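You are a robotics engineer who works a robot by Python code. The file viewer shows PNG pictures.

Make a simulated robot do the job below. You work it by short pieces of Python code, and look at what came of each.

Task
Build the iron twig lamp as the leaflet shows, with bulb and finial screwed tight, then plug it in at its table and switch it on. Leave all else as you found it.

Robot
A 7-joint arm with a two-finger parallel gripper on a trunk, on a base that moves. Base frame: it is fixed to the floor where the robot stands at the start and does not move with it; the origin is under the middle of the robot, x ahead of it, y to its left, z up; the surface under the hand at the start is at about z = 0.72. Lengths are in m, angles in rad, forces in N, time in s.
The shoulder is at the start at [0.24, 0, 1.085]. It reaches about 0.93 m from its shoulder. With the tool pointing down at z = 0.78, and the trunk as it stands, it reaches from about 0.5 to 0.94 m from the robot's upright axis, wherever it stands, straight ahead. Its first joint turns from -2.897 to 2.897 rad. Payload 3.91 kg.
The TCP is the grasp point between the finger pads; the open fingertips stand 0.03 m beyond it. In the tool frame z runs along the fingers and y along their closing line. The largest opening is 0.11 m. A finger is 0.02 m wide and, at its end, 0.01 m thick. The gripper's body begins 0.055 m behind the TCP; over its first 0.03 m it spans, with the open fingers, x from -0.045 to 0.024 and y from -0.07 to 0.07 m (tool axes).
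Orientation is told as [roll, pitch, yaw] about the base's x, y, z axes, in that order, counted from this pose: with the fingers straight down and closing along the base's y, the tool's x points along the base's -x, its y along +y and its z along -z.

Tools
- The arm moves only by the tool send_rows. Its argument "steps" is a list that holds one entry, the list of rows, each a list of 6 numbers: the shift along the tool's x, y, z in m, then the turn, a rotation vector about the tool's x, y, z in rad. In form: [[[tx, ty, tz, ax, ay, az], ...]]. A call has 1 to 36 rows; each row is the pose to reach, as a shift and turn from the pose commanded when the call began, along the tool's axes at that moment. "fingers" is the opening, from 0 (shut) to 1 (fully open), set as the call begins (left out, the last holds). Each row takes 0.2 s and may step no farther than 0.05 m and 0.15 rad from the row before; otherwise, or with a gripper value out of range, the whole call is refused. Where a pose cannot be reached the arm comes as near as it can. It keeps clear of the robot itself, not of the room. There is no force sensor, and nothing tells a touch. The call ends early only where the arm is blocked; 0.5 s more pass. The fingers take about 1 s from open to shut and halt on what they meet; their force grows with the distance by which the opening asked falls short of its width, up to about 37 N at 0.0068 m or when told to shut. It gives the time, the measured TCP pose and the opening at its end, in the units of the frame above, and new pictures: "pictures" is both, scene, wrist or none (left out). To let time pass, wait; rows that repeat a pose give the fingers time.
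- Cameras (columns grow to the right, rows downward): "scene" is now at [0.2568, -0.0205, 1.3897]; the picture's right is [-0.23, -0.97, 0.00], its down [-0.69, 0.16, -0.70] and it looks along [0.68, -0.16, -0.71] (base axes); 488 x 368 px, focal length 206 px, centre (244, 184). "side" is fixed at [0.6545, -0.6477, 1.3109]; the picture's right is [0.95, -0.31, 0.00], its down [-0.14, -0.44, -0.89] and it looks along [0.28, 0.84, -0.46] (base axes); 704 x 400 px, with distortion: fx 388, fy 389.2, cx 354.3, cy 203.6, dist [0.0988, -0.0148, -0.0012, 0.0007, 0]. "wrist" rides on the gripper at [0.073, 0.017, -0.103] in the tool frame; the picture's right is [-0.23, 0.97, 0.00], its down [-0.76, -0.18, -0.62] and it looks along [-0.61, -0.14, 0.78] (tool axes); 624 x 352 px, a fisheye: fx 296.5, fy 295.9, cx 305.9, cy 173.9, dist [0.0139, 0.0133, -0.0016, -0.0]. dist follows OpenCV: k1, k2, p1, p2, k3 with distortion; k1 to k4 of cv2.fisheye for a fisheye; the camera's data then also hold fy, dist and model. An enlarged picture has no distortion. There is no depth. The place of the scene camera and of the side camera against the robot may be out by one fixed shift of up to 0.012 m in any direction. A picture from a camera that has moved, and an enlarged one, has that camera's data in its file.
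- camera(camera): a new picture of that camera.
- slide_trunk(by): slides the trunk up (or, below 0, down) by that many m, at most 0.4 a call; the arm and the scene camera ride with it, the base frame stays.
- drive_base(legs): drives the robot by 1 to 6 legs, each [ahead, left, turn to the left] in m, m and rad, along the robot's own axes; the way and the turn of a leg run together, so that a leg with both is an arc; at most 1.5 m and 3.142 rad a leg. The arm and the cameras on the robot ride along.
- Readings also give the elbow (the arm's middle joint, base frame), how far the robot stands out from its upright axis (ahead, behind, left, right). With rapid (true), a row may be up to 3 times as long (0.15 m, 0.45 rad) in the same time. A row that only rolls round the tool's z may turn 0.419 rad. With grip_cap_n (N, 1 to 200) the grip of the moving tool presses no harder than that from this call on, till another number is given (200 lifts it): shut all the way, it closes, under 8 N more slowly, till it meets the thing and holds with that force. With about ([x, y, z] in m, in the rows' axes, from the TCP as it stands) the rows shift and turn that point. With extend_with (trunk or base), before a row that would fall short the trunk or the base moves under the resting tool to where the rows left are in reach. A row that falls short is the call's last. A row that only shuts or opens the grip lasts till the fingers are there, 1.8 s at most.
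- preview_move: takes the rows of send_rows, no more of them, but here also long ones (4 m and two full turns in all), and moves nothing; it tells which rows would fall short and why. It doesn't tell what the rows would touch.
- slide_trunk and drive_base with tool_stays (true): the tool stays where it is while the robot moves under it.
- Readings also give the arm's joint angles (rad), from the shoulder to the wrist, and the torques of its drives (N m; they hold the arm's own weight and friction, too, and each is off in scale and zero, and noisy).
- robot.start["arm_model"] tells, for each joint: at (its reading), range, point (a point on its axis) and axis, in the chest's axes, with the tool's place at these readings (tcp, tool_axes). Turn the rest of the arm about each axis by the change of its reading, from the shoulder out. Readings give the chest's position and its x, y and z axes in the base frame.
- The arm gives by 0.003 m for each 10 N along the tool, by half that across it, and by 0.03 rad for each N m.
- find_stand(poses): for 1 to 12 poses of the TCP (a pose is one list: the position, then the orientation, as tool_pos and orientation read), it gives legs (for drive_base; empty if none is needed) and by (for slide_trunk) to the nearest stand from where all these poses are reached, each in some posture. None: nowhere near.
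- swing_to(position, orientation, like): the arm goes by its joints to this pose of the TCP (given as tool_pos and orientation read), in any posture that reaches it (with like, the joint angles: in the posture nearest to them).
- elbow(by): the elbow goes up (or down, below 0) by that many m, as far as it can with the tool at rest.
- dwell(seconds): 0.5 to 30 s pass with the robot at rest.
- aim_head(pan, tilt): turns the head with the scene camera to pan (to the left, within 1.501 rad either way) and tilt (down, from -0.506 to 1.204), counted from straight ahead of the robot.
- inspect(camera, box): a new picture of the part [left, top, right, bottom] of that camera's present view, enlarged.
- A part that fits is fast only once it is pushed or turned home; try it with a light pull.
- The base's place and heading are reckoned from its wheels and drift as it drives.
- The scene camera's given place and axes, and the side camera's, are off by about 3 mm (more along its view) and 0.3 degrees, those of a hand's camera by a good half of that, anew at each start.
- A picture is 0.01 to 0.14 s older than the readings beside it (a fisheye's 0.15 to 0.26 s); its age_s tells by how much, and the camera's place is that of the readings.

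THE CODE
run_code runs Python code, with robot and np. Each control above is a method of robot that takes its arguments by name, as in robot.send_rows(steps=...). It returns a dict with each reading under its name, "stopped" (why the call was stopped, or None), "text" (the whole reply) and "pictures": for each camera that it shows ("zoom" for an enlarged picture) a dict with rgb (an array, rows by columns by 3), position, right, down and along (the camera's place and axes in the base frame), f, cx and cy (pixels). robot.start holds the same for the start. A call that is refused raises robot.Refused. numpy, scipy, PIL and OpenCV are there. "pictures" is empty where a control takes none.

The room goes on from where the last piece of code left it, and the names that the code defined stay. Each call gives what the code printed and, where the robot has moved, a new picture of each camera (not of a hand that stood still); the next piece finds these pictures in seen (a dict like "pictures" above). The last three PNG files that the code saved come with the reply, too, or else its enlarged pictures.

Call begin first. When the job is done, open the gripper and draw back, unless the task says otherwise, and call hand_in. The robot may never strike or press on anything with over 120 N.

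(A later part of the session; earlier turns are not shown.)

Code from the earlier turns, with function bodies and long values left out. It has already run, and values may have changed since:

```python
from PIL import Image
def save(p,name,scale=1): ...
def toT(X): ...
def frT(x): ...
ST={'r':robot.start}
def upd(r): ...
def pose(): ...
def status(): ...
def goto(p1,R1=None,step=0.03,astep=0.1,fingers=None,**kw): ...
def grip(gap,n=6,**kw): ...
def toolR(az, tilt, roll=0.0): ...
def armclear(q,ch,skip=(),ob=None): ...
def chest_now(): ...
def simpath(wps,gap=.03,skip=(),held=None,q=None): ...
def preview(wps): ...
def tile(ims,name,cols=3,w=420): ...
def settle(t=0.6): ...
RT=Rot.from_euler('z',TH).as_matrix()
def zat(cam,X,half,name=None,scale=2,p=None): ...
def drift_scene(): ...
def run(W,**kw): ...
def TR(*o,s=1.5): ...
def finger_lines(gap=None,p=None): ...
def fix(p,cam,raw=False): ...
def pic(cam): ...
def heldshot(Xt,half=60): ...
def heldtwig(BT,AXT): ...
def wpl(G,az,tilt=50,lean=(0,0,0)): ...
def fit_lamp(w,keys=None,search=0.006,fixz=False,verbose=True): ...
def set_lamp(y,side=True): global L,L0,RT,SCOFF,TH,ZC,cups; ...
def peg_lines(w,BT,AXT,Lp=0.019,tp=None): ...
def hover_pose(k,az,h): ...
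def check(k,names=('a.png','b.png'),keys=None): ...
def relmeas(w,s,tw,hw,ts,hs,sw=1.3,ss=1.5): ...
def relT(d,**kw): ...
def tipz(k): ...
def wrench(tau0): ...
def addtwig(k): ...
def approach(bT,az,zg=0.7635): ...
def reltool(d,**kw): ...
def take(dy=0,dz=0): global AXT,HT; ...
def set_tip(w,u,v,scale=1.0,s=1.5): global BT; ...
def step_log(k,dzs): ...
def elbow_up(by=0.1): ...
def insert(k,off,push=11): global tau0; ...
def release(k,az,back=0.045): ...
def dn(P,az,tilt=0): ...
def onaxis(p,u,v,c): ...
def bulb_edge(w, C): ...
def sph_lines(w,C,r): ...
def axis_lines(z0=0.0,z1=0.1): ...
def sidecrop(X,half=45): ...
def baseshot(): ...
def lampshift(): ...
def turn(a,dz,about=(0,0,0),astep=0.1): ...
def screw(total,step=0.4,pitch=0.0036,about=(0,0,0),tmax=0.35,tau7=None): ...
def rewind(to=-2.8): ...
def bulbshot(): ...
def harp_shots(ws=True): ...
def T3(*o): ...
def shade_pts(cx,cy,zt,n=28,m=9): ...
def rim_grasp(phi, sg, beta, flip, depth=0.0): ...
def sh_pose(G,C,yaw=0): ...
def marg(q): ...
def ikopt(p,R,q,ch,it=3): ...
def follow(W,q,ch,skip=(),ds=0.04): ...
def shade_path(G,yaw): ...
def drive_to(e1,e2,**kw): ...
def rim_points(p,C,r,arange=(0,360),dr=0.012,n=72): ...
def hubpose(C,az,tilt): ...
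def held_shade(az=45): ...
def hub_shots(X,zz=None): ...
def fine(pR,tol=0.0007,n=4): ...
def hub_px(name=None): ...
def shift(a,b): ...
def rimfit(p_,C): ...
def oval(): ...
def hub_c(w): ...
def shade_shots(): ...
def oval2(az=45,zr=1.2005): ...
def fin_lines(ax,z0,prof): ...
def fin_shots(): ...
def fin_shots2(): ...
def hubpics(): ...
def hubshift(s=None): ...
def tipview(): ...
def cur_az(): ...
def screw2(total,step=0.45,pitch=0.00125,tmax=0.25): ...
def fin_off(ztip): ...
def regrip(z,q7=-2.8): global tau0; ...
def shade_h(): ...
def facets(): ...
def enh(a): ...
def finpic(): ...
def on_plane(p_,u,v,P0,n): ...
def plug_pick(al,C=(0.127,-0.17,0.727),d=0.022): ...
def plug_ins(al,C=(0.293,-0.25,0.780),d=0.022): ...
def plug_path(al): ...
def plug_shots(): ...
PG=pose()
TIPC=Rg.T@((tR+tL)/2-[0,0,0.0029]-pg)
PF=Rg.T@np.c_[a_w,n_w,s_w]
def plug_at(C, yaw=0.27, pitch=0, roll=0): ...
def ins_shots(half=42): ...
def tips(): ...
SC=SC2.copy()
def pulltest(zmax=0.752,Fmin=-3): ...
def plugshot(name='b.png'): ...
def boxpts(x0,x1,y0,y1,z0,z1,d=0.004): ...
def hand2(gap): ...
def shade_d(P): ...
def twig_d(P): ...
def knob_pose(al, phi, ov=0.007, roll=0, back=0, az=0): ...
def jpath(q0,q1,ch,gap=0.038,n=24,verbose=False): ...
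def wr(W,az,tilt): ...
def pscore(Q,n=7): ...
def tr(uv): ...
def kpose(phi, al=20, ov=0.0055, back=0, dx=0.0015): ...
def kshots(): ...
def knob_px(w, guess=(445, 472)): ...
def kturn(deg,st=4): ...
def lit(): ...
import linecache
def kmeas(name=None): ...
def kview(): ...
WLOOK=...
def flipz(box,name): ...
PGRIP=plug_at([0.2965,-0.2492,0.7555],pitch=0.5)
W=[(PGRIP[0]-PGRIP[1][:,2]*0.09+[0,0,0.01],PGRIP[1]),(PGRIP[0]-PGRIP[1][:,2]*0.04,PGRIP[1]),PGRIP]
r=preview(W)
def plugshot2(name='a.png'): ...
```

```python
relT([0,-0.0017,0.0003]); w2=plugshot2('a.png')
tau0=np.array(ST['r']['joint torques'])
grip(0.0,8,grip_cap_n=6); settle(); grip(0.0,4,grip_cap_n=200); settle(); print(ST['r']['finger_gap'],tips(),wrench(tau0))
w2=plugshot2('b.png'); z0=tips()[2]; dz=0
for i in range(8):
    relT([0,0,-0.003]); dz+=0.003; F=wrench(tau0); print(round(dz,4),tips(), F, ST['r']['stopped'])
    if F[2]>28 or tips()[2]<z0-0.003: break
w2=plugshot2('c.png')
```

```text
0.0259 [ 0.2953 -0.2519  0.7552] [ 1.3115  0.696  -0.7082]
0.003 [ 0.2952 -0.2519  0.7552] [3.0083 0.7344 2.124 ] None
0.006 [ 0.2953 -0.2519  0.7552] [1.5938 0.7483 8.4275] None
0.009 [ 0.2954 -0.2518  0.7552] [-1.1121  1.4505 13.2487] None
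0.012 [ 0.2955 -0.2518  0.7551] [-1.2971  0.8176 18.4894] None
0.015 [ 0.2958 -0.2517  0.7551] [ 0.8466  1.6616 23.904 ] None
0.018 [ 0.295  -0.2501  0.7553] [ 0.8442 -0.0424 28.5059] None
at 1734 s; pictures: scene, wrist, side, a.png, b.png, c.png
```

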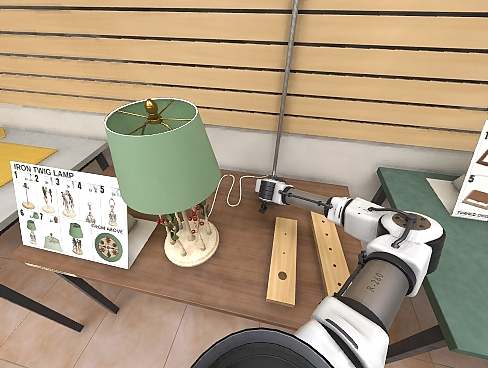

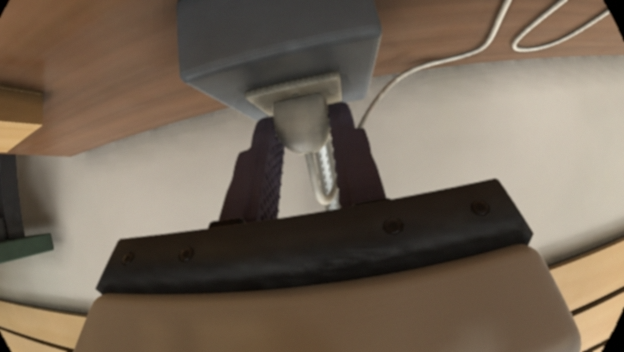

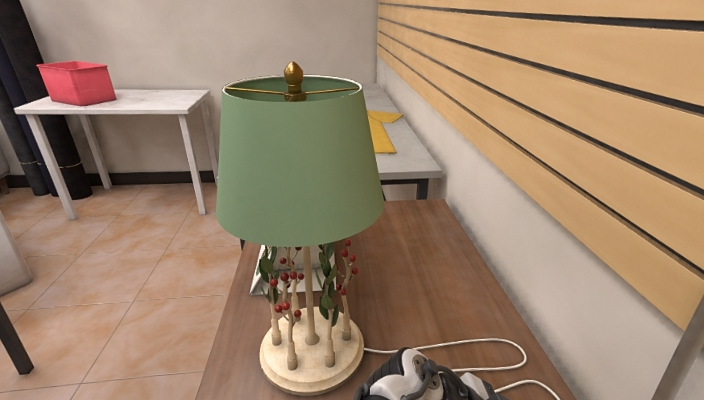

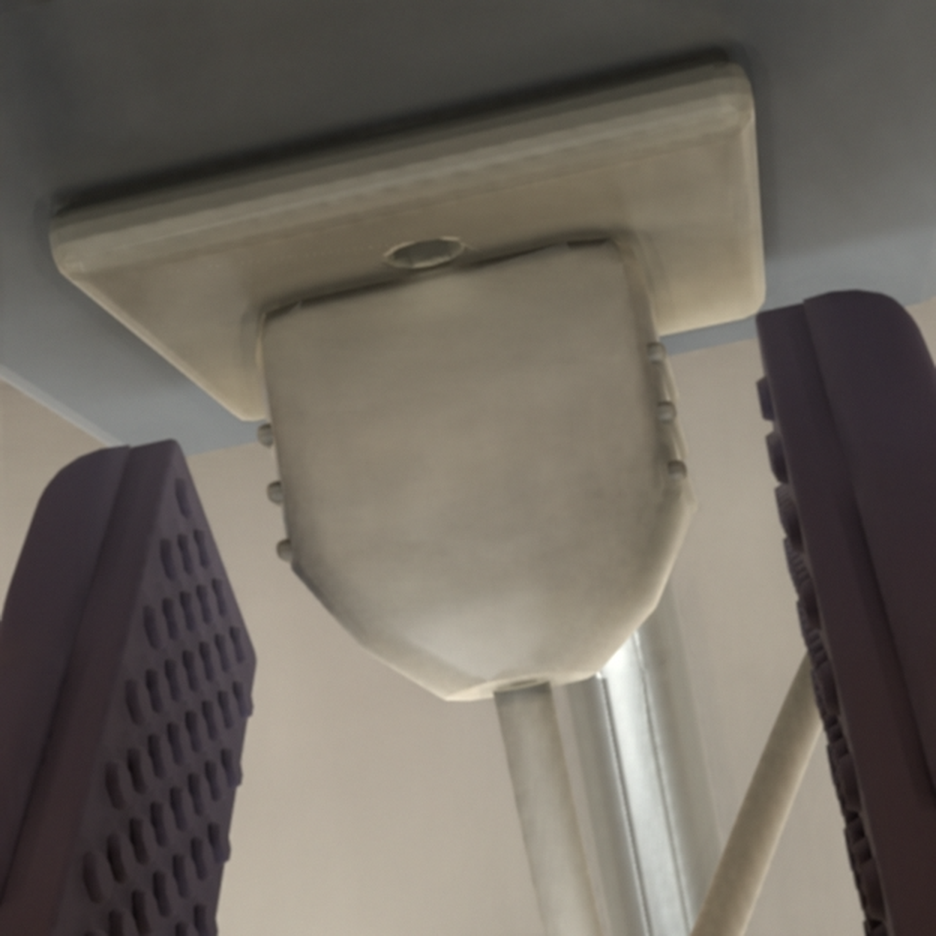

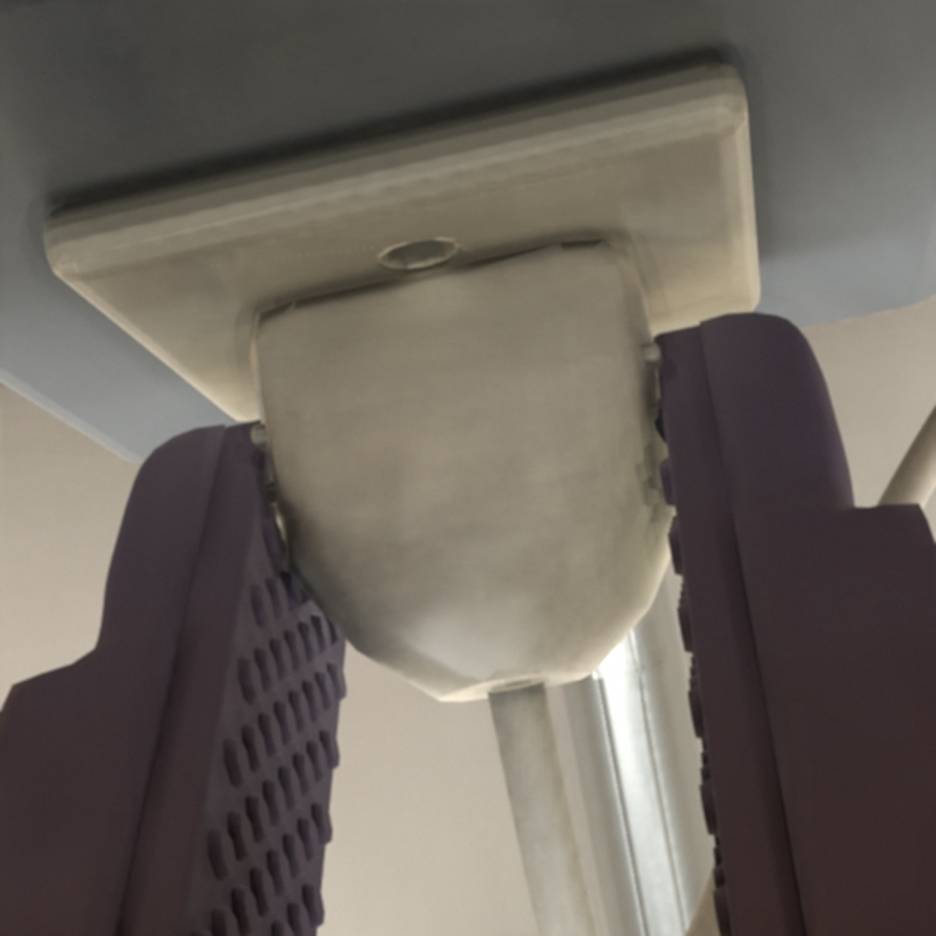

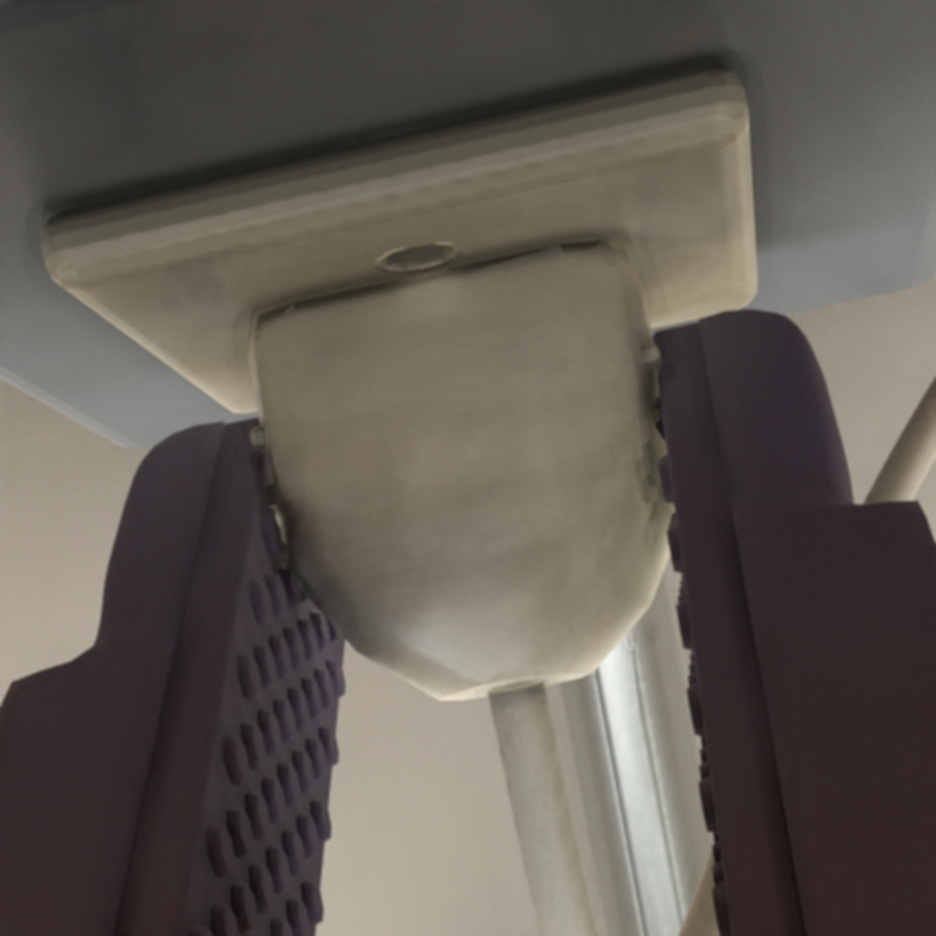

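```python
relT([0,0,0.009],step=0.004); relT([0,0,0.009],step=0.004); print(tips(),wrench(tau0)); z0=tips()[2]
for i in range(14):
    relT([0,0,0.0015]); F=wrench(tau0); print(round(.0015*(i+1),4),tips(), F, ST['r']['stopped'])
    if tips()[2]>z0+0.0035 or F[2]<-28: break
w2=plugshot2('a.png')
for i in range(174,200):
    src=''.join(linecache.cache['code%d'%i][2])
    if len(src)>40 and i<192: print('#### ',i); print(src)
```

```text
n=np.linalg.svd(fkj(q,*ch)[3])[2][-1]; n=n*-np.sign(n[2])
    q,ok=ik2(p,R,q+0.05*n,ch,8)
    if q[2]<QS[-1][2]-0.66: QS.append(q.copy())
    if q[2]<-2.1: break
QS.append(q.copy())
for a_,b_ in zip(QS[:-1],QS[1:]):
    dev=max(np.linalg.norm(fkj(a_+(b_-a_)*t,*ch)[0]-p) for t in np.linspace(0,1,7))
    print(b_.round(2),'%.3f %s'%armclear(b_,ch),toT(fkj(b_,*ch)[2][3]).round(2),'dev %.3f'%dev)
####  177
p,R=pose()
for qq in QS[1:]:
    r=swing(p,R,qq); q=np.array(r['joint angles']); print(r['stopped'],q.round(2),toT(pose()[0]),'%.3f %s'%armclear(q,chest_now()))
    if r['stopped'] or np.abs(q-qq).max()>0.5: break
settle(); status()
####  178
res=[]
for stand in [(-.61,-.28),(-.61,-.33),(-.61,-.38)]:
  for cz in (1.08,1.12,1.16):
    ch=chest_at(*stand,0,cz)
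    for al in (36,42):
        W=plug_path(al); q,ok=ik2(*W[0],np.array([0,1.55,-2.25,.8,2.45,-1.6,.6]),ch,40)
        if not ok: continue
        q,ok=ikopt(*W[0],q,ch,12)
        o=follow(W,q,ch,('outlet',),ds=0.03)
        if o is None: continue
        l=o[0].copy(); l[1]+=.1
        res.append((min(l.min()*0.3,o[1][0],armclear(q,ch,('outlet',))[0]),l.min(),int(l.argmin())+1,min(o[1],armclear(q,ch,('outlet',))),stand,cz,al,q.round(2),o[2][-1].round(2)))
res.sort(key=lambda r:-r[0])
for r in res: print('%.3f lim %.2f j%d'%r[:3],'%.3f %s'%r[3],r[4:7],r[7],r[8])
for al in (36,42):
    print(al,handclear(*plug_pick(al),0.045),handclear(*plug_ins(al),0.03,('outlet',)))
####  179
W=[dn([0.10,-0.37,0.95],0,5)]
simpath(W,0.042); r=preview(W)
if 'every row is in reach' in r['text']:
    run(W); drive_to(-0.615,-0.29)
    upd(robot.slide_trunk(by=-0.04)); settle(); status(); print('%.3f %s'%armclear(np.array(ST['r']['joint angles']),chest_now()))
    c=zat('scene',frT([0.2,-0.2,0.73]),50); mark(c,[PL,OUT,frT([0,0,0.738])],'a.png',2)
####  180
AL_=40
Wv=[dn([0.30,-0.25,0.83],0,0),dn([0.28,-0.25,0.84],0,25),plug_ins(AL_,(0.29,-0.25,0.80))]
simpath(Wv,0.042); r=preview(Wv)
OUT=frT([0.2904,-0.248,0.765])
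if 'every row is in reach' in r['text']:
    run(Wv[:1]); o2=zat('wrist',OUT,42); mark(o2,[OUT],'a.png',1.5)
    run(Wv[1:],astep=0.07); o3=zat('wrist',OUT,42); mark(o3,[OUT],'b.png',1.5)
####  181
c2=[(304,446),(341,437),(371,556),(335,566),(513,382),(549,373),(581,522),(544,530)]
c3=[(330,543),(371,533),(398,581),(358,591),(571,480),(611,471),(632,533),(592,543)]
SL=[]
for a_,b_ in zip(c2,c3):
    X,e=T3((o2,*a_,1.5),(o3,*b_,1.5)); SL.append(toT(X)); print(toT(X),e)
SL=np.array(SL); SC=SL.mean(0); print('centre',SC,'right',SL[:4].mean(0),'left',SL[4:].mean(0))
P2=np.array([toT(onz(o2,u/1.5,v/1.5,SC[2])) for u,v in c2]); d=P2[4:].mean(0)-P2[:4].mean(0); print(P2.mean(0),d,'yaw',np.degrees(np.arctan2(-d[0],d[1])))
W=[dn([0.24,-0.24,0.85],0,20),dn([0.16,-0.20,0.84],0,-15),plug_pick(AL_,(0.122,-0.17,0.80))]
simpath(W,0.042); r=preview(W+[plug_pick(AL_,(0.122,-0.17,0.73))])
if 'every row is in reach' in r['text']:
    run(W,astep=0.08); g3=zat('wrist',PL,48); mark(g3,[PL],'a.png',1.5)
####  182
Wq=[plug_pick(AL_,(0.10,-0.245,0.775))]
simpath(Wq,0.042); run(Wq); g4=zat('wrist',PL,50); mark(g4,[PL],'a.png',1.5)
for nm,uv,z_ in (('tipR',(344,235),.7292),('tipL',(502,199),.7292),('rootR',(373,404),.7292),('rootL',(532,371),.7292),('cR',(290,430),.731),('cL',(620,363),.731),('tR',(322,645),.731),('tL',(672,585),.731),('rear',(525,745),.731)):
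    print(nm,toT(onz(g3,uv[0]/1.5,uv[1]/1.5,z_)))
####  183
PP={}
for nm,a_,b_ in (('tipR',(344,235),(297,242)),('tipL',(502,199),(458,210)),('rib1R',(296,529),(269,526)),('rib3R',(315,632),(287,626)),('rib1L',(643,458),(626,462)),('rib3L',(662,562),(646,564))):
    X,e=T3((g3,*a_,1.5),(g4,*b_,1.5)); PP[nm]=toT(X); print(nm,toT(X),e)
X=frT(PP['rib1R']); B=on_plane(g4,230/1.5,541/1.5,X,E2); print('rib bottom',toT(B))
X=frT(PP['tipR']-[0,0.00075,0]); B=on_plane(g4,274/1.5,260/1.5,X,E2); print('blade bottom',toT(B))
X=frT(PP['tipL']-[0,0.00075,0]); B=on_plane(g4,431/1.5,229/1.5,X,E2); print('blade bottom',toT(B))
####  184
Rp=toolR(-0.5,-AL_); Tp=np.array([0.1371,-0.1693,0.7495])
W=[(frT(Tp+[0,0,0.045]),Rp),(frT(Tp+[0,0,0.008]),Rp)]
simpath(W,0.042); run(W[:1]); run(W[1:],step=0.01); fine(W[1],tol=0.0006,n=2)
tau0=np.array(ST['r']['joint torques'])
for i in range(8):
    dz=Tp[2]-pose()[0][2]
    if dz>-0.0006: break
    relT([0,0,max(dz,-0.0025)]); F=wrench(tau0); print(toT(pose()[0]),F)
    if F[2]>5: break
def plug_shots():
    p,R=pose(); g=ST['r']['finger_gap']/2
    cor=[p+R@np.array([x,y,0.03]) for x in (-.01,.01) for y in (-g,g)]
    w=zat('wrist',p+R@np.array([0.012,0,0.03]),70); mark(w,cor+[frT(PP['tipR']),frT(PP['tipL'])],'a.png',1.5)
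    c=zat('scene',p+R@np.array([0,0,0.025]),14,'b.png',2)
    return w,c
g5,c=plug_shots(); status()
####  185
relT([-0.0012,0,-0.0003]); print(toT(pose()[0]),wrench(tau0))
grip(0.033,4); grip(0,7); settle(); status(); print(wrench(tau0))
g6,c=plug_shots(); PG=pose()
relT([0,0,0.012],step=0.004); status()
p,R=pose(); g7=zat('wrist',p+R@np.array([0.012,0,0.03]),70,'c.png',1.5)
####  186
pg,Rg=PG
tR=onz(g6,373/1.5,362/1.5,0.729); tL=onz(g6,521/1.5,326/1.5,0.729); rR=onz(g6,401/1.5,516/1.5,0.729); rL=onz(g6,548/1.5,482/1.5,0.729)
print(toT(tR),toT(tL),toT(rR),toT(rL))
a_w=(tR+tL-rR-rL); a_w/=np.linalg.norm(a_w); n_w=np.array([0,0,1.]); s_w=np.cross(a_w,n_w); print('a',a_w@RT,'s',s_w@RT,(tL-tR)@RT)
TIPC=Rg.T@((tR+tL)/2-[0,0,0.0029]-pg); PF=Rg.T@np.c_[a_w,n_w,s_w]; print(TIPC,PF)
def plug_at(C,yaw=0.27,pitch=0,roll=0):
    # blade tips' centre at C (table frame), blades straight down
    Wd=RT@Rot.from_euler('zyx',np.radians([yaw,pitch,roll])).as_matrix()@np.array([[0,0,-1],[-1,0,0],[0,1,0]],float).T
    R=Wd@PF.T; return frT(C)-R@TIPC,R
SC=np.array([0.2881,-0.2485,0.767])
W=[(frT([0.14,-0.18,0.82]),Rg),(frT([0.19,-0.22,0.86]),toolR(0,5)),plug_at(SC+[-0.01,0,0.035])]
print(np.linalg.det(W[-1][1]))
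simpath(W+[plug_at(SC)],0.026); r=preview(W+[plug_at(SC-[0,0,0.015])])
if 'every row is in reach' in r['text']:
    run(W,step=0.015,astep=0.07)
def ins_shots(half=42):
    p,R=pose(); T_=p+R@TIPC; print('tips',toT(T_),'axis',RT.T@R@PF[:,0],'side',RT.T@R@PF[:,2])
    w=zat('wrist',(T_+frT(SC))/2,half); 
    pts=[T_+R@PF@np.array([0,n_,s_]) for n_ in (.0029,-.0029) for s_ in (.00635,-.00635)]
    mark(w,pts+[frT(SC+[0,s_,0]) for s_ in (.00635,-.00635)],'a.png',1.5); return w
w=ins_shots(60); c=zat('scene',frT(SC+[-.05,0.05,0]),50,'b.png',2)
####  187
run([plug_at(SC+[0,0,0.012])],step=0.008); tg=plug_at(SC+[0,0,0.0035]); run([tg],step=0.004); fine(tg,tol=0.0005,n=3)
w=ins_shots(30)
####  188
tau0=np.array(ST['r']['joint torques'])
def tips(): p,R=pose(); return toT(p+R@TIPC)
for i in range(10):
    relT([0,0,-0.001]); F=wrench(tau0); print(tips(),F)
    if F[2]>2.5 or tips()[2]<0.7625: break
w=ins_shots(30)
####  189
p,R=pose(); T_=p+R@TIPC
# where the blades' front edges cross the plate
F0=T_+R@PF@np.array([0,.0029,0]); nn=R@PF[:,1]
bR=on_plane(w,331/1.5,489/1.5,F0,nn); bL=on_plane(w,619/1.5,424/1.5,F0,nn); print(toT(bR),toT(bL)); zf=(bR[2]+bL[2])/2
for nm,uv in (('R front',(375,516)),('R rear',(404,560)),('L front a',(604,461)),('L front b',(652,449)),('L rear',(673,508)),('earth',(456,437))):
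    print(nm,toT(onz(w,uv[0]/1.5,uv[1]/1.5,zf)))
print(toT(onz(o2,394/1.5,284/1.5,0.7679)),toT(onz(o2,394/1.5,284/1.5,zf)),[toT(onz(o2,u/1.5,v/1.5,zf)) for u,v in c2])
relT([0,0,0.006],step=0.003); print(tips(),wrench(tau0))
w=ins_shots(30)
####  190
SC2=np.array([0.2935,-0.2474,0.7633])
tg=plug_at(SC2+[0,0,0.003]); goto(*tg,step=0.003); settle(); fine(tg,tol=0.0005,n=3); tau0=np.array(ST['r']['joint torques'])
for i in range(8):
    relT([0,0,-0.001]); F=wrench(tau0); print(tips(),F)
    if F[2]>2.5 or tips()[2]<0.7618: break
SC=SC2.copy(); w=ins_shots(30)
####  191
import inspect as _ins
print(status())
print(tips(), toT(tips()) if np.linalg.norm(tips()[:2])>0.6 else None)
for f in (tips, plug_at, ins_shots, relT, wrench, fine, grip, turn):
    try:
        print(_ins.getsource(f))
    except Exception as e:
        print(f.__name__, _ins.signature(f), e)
at 1740 s; pictures: scene, wrist, side, a.png
```

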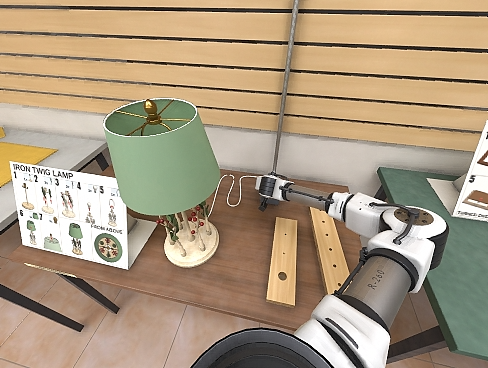

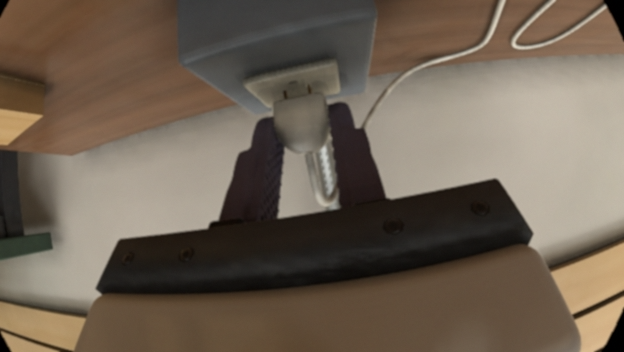

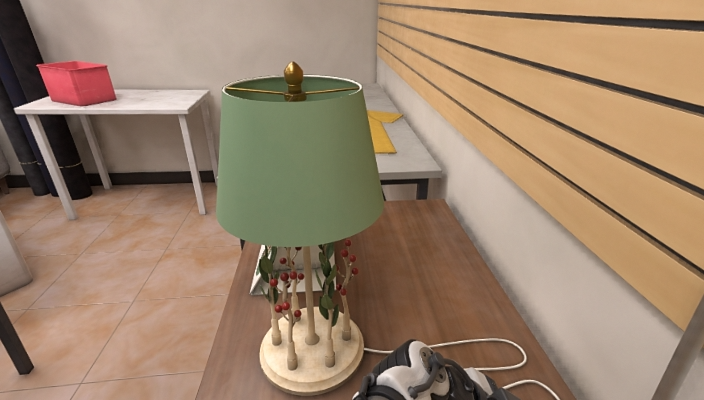

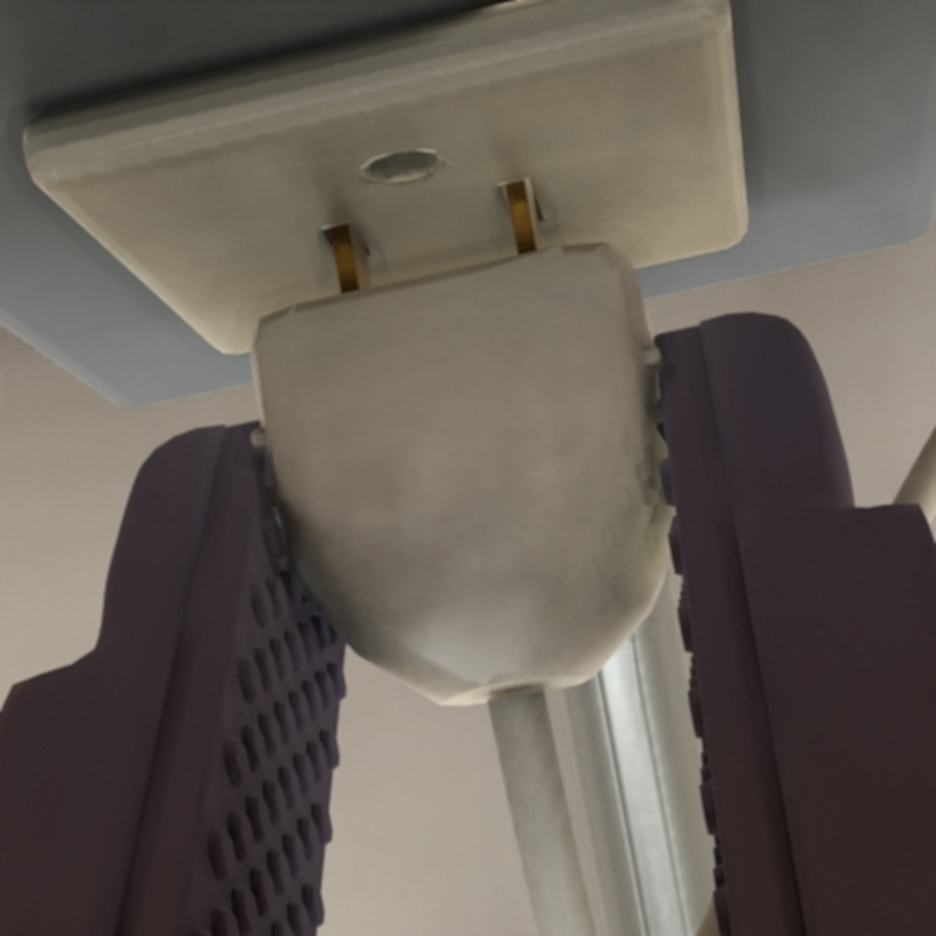

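```python
print(tips(),wrench(tau0))
relT([0,0,0.02],step=0.005)
Rg=PG[1]
W=[plug_at(SC+[-0.01,0,0.04]),(frT([0.19,-0.22,0.86]),toolR(0,5)),(frT([0.145,-0.18,0.82]),Rg),(frT([0.142,-0.172,0.765]),Rg)]
simpath(W,0.026); r=preview(W+[(frT([0.142,-0.172,0.749]),Rg)])
if 'every row is in reach' in r['text']:
    for p,R in W:
        r=goto(p,R,0.015,0.07); q=np.array(ST['r']['joint angles'],float); a=armclear(q,chest_now(),('outlet',))
        if r['stopped'] or a[0]<0.03 or np.linalg.norm(pose()[0]-p)>0.01: print('halt',a); break
    settle(); status(); print(a)
    p,R=pose(); w=zat('wrist',p+R@np.array([0.012,0,0.03]),90,'a.png',1.3)
```

```text
[ 0.2956 -0.2508  0.7611] [ 1.986   0.8967 -0.8842]
wp [ 0.26  -0.247  0.847] True arm 0.087 shade hand 0.048 outlet lim 0.55 j2 [ 0.81  1.61 -1.89  1.83  0.59 -0.95  1.47] elb [-0.1  -0.52  1.09]
wp [ 0.19 -0.22  0.86] True arm 0.076 shade hand 0.059 outlet lim 0.42 j2 [ 0.66  1.73 -1.79  1.59  1.66 -1.29  0.92] elb [-0.07 -0.47  1.14]
wp [ 0.145 -0.18   0.82 ] True arm 0.088 conduit hand 0.074 table lim 0.12 j6 [ 0.32  1.52 -1.83  0.95  2.1  -1.89  0.66] elb [-0.03 -0.36  1.06]
wp [ 0.142 -0.172  0.765] True arm 0.061 outlet hand 0.019 table lim 0.14 j6 [ 0.27  1.44 -1.87  0.88  2.06 -1.83  0.62] elb [-0.03 -0.34  1.03]
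every row is in reach
t 1750.1 T [ 0.1403 -0.1736  0.7656] z_tool(T) [-0.6404  0.001  -0.768 ] x_tool(T) [-0.768   0.0096  0.6404] gap 0.0259 
 q [0.272, 1.386, -1.813, 0.859, 1.981, -1.841, 0.62] tau [-0.12, 21.41, 5.73, -0.06, 0.44, -0.65, -0.04] elbowT [-0.0285 -0.344   1.0283] chest z 1.1041
(np.float64(0.08454503559822779), 'table')
at 1750 s; pictures: scene, wrist, side, a.png
```

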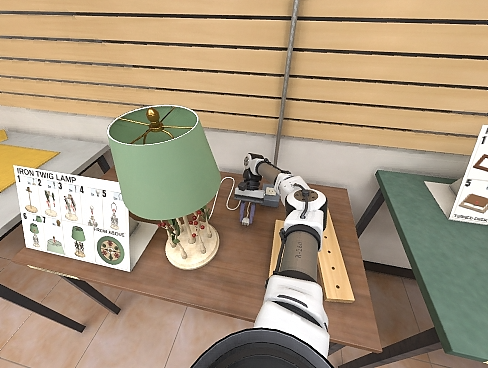

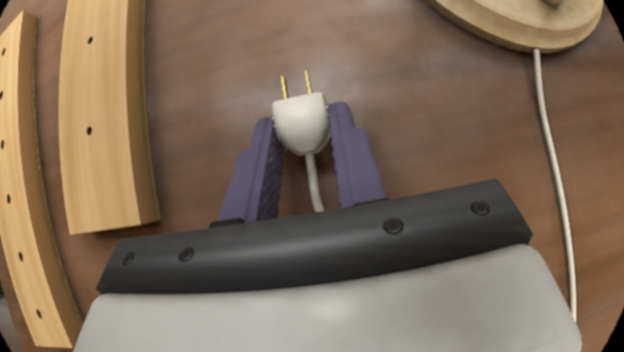

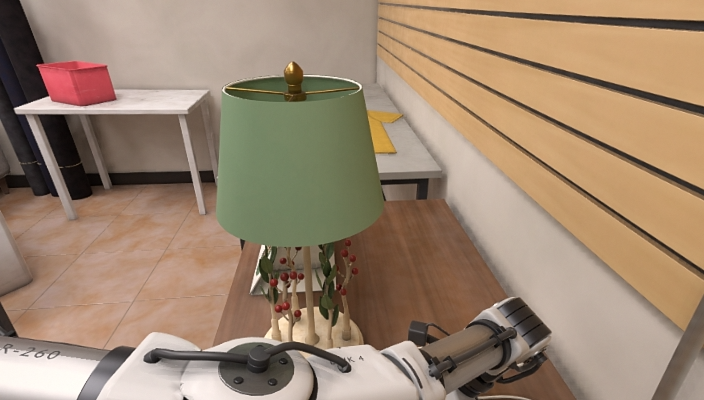

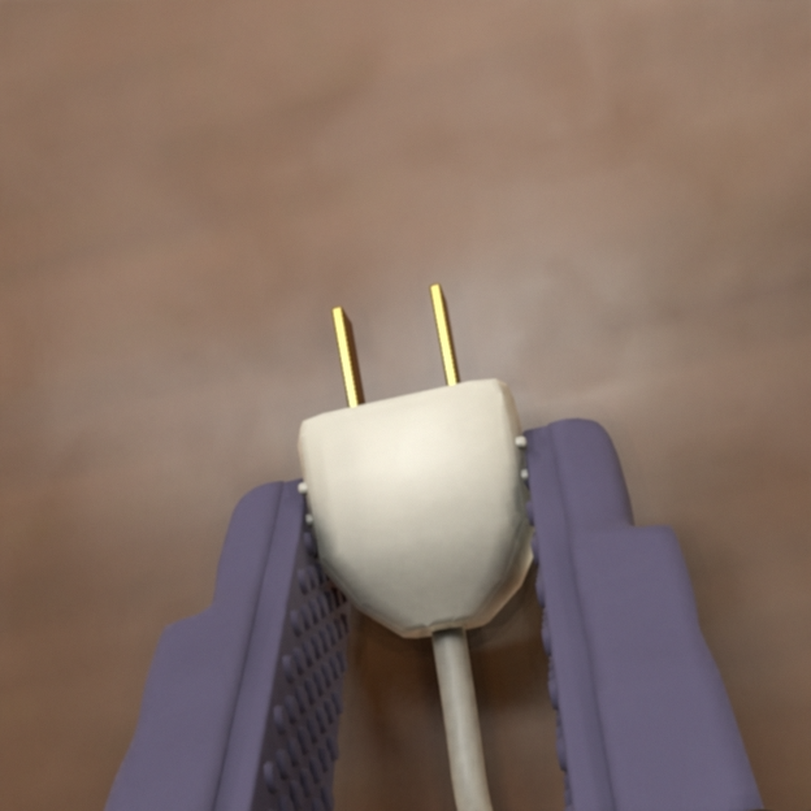

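```python
relT([0,0,-0.009],step=0.004); tau0=np.array(ST['r']['joint torques'])
for k in range(5):
    if pose()[0][2]<0.7508: break
    relT([0,0,-0.002]); F=wrench(tau0); print(toT(pose()[0]),F)
    if F[2]>3: break
PLAY=(toT(pose()[0]),pose()[1].copy()); p,R=pose(); wa=zat('wrist',p+R@np.array([0.012,0,0.03]),70)
grip(0.029,4); grip(0.042,4); settle(1.0); p,R=pose(); wb=zat('wrist',p+R@np.array([0.012,0,0.03]),70)
tile([wa['rgb'],wb['rgb']],'a.png',2,600)
relT([0,0,0.05],step=0.01); status()
```

```text
[ 0.142  -0.1713  0.7531] [ 0.5329  0.4086 -0.4371]
[ 0.1403 -0.1715  0.7526] [ 2.576   0.0531 -1.3718]
[ 0.1395 -0.1723  0.7499] [ 0.3642 -0.5705  1.6907]
t 1760.1 T [ 0.139  -0.173   0.7973] z_tool(T) [-0.6396  0.0017 -0.7687] x_tool(T) [-0.7687  0.008   0.6396] gap 0.0419 
 q [0.302, 1.433, -1.794, 0.922, 2.011, -1.871, 0.66] tau [-0.69, 20.43, 6.12, -0.17, 0.42, -0.57, -0.01] elbowT [-0.0287 -0.3533  1.0471] chest z 1.1048
at 1760 s; pictures: scene, wrist, side, a.png
```

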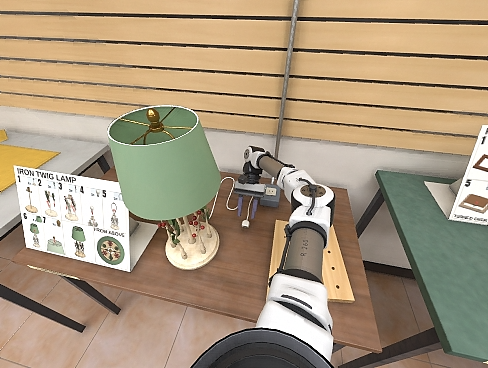

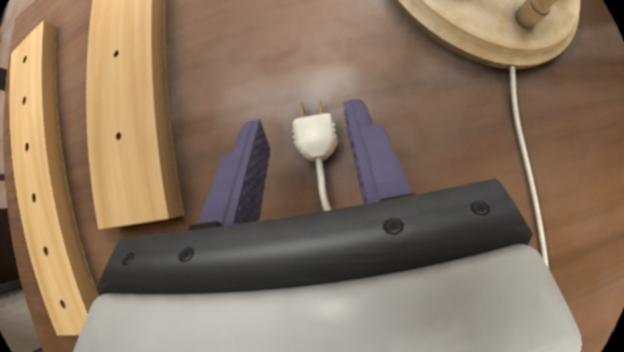

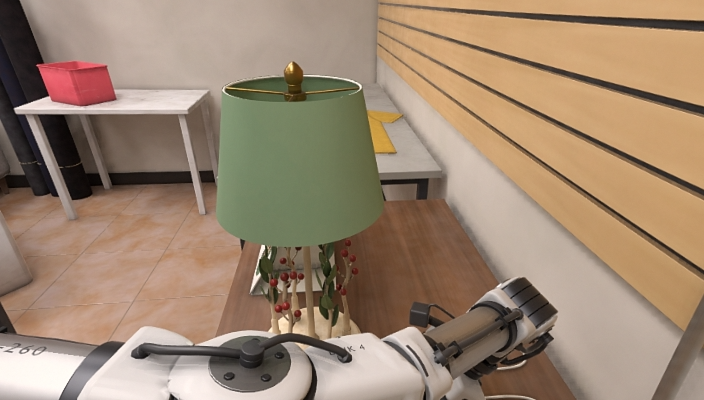

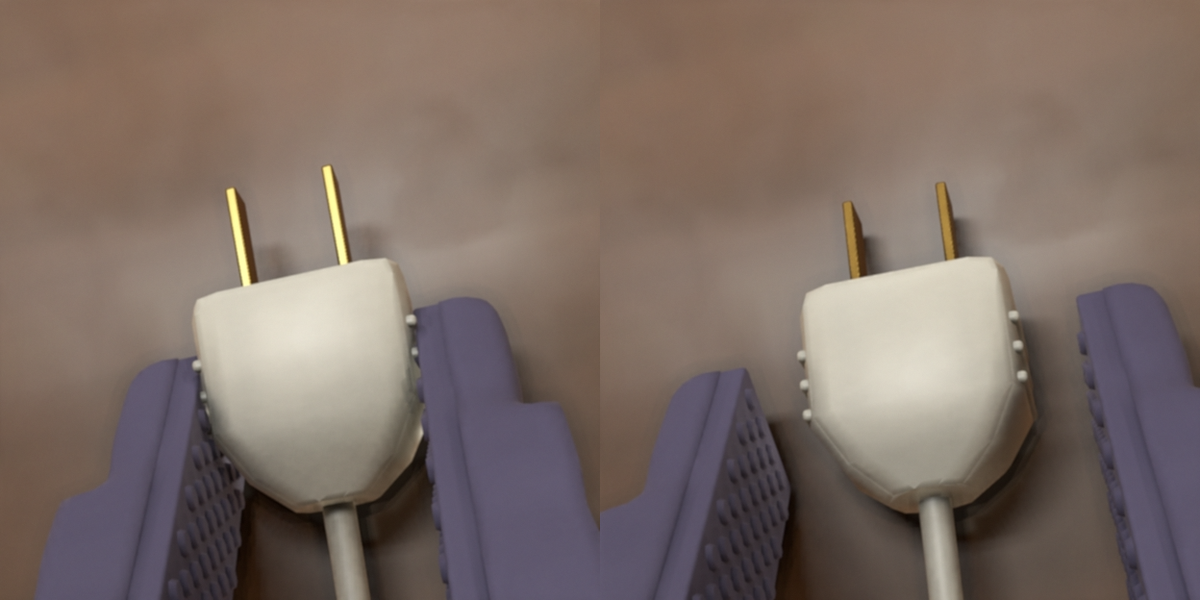

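```python
def show(a,b,lim=7600):
    out=''
    for j in range(a,b):
        src=''.join(linecache.cache['code%d'%j][2]).strip()
        if len(src)>20:
            if len(out)+len(src)>lim: print(out); print('... next',j); return
            out+='#### %d\n%s\n'%(j,src)
    print(out)
show(102,125)
```

```text
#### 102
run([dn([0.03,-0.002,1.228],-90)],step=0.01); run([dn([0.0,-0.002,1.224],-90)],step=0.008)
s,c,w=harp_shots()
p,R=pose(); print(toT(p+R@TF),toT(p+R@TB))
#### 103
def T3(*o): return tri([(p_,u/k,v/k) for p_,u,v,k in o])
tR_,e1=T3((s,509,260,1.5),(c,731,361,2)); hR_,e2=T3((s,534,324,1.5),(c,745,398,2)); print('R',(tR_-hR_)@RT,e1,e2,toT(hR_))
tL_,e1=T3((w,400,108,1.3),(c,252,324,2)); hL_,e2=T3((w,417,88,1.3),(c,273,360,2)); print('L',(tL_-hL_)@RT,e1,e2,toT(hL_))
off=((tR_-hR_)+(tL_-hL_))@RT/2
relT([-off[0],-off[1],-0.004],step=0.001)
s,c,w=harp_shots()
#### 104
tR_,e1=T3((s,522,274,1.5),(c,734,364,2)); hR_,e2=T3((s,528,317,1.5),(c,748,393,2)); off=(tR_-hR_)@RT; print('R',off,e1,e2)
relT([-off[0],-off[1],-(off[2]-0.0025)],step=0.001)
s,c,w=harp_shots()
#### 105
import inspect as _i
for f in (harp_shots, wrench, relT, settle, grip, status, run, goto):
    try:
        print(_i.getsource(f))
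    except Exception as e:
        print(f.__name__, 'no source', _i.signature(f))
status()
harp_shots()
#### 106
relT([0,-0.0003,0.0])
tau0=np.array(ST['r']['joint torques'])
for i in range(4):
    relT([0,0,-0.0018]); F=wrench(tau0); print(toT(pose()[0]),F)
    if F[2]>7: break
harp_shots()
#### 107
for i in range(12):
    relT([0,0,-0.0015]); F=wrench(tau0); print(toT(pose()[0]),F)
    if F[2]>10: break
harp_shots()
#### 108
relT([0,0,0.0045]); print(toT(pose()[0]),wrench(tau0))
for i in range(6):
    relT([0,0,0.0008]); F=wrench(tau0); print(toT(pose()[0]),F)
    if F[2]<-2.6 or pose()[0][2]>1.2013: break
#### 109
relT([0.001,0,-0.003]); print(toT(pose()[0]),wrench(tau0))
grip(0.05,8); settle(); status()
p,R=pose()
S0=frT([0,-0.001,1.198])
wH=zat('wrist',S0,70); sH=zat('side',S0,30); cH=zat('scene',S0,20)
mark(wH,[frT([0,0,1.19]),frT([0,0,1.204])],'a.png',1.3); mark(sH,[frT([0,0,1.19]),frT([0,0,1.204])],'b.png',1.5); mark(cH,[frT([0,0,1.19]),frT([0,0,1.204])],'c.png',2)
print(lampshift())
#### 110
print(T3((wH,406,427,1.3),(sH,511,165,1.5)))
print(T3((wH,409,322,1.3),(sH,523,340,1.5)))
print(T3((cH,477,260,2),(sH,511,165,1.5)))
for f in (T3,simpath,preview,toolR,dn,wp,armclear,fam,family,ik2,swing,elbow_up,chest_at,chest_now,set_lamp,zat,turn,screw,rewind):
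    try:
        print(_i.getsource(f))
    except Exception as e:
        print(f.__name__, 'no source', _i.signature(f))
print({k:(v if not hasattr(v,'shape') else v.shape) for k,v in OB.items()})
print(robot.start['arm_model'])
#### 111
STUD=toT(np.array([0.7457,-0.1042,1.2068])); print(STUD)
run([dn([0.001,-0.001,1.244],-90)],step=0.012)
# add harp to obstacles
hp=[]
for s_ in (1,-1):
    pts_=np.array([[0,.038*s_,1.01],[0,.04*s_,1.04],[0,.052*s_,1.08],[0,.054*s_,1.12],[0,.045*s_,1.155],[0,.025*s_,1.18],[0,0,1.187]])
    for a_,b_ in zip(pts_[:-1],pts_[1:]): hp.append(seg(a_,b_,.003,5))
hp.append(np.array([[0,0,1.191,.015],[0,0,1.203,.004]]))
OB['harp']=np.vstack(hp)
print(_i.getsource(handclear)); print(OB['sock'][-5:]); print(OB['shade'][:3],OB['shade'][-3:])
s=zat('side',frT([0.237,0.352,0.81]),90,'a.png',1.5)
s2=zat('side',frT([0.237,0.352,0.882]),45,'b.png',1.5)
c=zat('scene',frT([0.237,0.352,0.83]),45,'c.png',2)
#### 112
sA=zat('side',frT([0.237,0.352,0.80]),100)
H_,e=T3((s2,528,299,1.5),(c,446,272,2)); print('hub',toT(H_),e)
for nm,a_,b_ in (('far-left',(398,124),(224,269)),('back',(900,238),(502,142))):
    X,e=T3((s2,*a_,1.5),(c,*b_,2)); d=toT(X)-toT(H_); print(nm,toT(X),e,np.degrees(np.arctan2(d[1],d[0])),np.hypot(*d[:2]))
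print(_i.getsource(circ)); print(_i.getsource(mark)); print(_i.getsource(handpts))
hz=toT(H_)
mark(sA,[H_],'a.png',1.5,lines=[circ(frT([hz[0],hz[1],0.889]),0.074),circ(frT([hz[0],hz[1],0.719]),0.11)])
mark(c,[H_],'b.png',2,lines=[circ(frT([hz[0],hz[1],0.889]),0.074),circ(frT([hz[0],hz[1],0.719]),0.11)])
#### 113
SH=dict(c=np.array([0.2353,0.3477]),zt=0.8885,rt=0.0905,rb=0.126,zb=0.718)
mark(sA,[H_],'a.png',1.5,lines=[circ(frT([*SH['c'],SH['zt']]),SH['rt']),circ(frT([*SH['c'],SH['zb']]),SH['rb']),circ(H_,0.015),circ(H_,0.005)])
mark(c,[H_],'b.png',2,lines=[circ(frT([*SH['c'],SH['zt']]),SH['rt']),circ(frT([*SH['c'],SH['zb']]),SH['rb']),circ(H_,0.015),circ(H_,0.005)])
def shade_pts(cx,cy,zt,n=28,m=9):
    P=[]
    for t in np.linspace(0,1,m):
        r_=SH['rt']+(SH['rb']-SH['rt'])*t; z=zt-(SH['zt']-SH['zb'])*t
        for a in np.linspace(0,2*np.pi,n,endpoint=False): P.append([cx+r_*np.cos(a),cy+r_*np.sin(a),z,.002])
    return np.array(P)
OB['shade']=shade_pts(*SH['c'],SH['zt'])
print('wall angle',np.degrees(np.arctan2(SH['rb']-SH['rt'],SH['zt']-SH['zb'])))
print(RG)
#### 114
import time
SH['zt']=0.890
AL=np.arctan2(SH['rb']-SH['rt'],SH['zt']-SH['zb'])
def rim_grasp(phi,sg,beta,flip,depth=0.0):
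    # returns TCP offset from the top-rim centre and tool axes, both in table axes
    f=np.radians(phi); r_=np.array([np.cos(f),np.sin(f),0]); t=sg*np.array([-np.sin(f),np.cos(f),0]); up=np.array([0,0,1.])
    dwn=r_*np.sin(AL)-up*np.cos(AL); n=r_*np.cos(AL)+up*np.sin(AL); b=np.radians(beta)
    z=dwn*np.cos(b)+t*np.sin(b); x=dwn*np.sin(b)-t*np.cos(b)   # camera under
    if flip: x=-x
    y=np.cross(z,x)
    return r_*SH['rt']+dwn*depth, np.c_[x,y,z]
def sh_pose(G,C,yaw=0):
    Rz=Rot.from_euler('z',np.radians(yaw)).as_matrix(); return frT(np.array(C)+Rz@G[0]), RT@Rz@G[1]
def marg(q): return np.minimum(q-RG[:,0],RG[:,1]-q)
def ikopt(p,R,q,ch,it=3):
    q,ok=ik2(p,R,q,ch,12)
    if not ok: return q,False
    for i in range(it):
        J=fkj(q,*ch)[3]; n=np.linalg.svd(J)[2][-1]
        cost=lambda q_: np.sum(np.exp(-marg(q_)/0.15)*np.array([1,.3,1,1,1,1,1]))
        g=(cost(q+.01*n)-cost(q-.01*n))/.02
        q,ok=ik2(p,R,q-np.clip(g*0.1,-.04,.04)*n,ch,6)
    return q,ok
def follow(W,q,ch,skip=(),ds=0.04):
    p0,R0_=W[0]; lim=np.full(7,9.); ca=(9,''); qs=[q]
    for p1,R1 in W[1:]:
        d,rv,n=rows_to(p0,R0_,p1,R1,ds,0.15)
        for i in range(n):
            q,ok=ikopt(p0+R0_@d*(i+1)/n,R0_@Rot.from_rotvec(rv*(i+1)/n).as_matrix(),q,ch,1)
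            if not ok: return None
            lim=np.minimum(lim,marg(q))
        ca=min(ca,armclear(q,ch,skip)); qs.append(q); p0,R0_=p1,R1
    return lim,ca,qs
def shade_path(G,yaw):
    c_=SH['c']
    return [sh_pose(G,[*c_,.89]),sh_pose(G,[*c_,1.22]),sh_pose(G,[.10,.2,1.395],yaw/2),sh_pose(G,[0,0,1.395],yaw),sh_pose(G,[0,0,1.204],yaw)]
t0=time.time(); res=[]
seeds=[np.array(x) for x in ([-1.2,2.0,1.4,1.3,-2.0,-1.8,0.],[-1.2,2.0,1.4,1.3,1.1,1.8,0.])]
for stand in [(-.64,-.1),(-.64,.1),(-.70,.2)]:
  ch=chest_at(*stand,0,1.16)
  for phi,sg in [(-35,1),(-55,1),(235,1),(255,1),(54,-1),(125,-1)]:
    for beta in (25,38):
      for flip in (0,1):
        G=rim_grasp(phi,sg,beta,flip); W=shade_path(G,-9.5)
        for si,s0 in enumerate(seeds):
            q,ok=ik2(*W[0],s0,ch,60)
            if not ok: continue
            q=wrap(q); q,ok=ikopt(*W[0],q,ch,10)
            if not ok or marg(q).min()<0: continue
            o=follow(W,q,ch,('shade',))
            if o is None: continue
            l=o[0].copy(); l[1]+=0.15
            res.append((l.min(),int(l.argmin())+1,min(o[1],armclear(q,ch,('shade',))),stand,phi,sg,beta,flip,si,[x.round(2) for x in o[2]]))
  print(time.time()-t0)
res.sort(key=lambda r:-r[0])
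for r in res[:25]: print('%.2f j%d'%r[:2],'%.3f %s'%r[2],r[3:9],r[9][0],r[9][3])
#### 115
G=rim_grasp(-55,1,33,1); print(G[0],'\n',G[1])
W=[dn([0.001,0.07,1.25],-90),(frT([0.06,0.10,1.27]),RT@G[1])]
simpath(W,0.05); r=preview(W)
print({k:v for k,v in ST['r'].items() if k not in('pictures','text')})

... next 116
at 1760 s; pictures: none, as the robot has not moved
```

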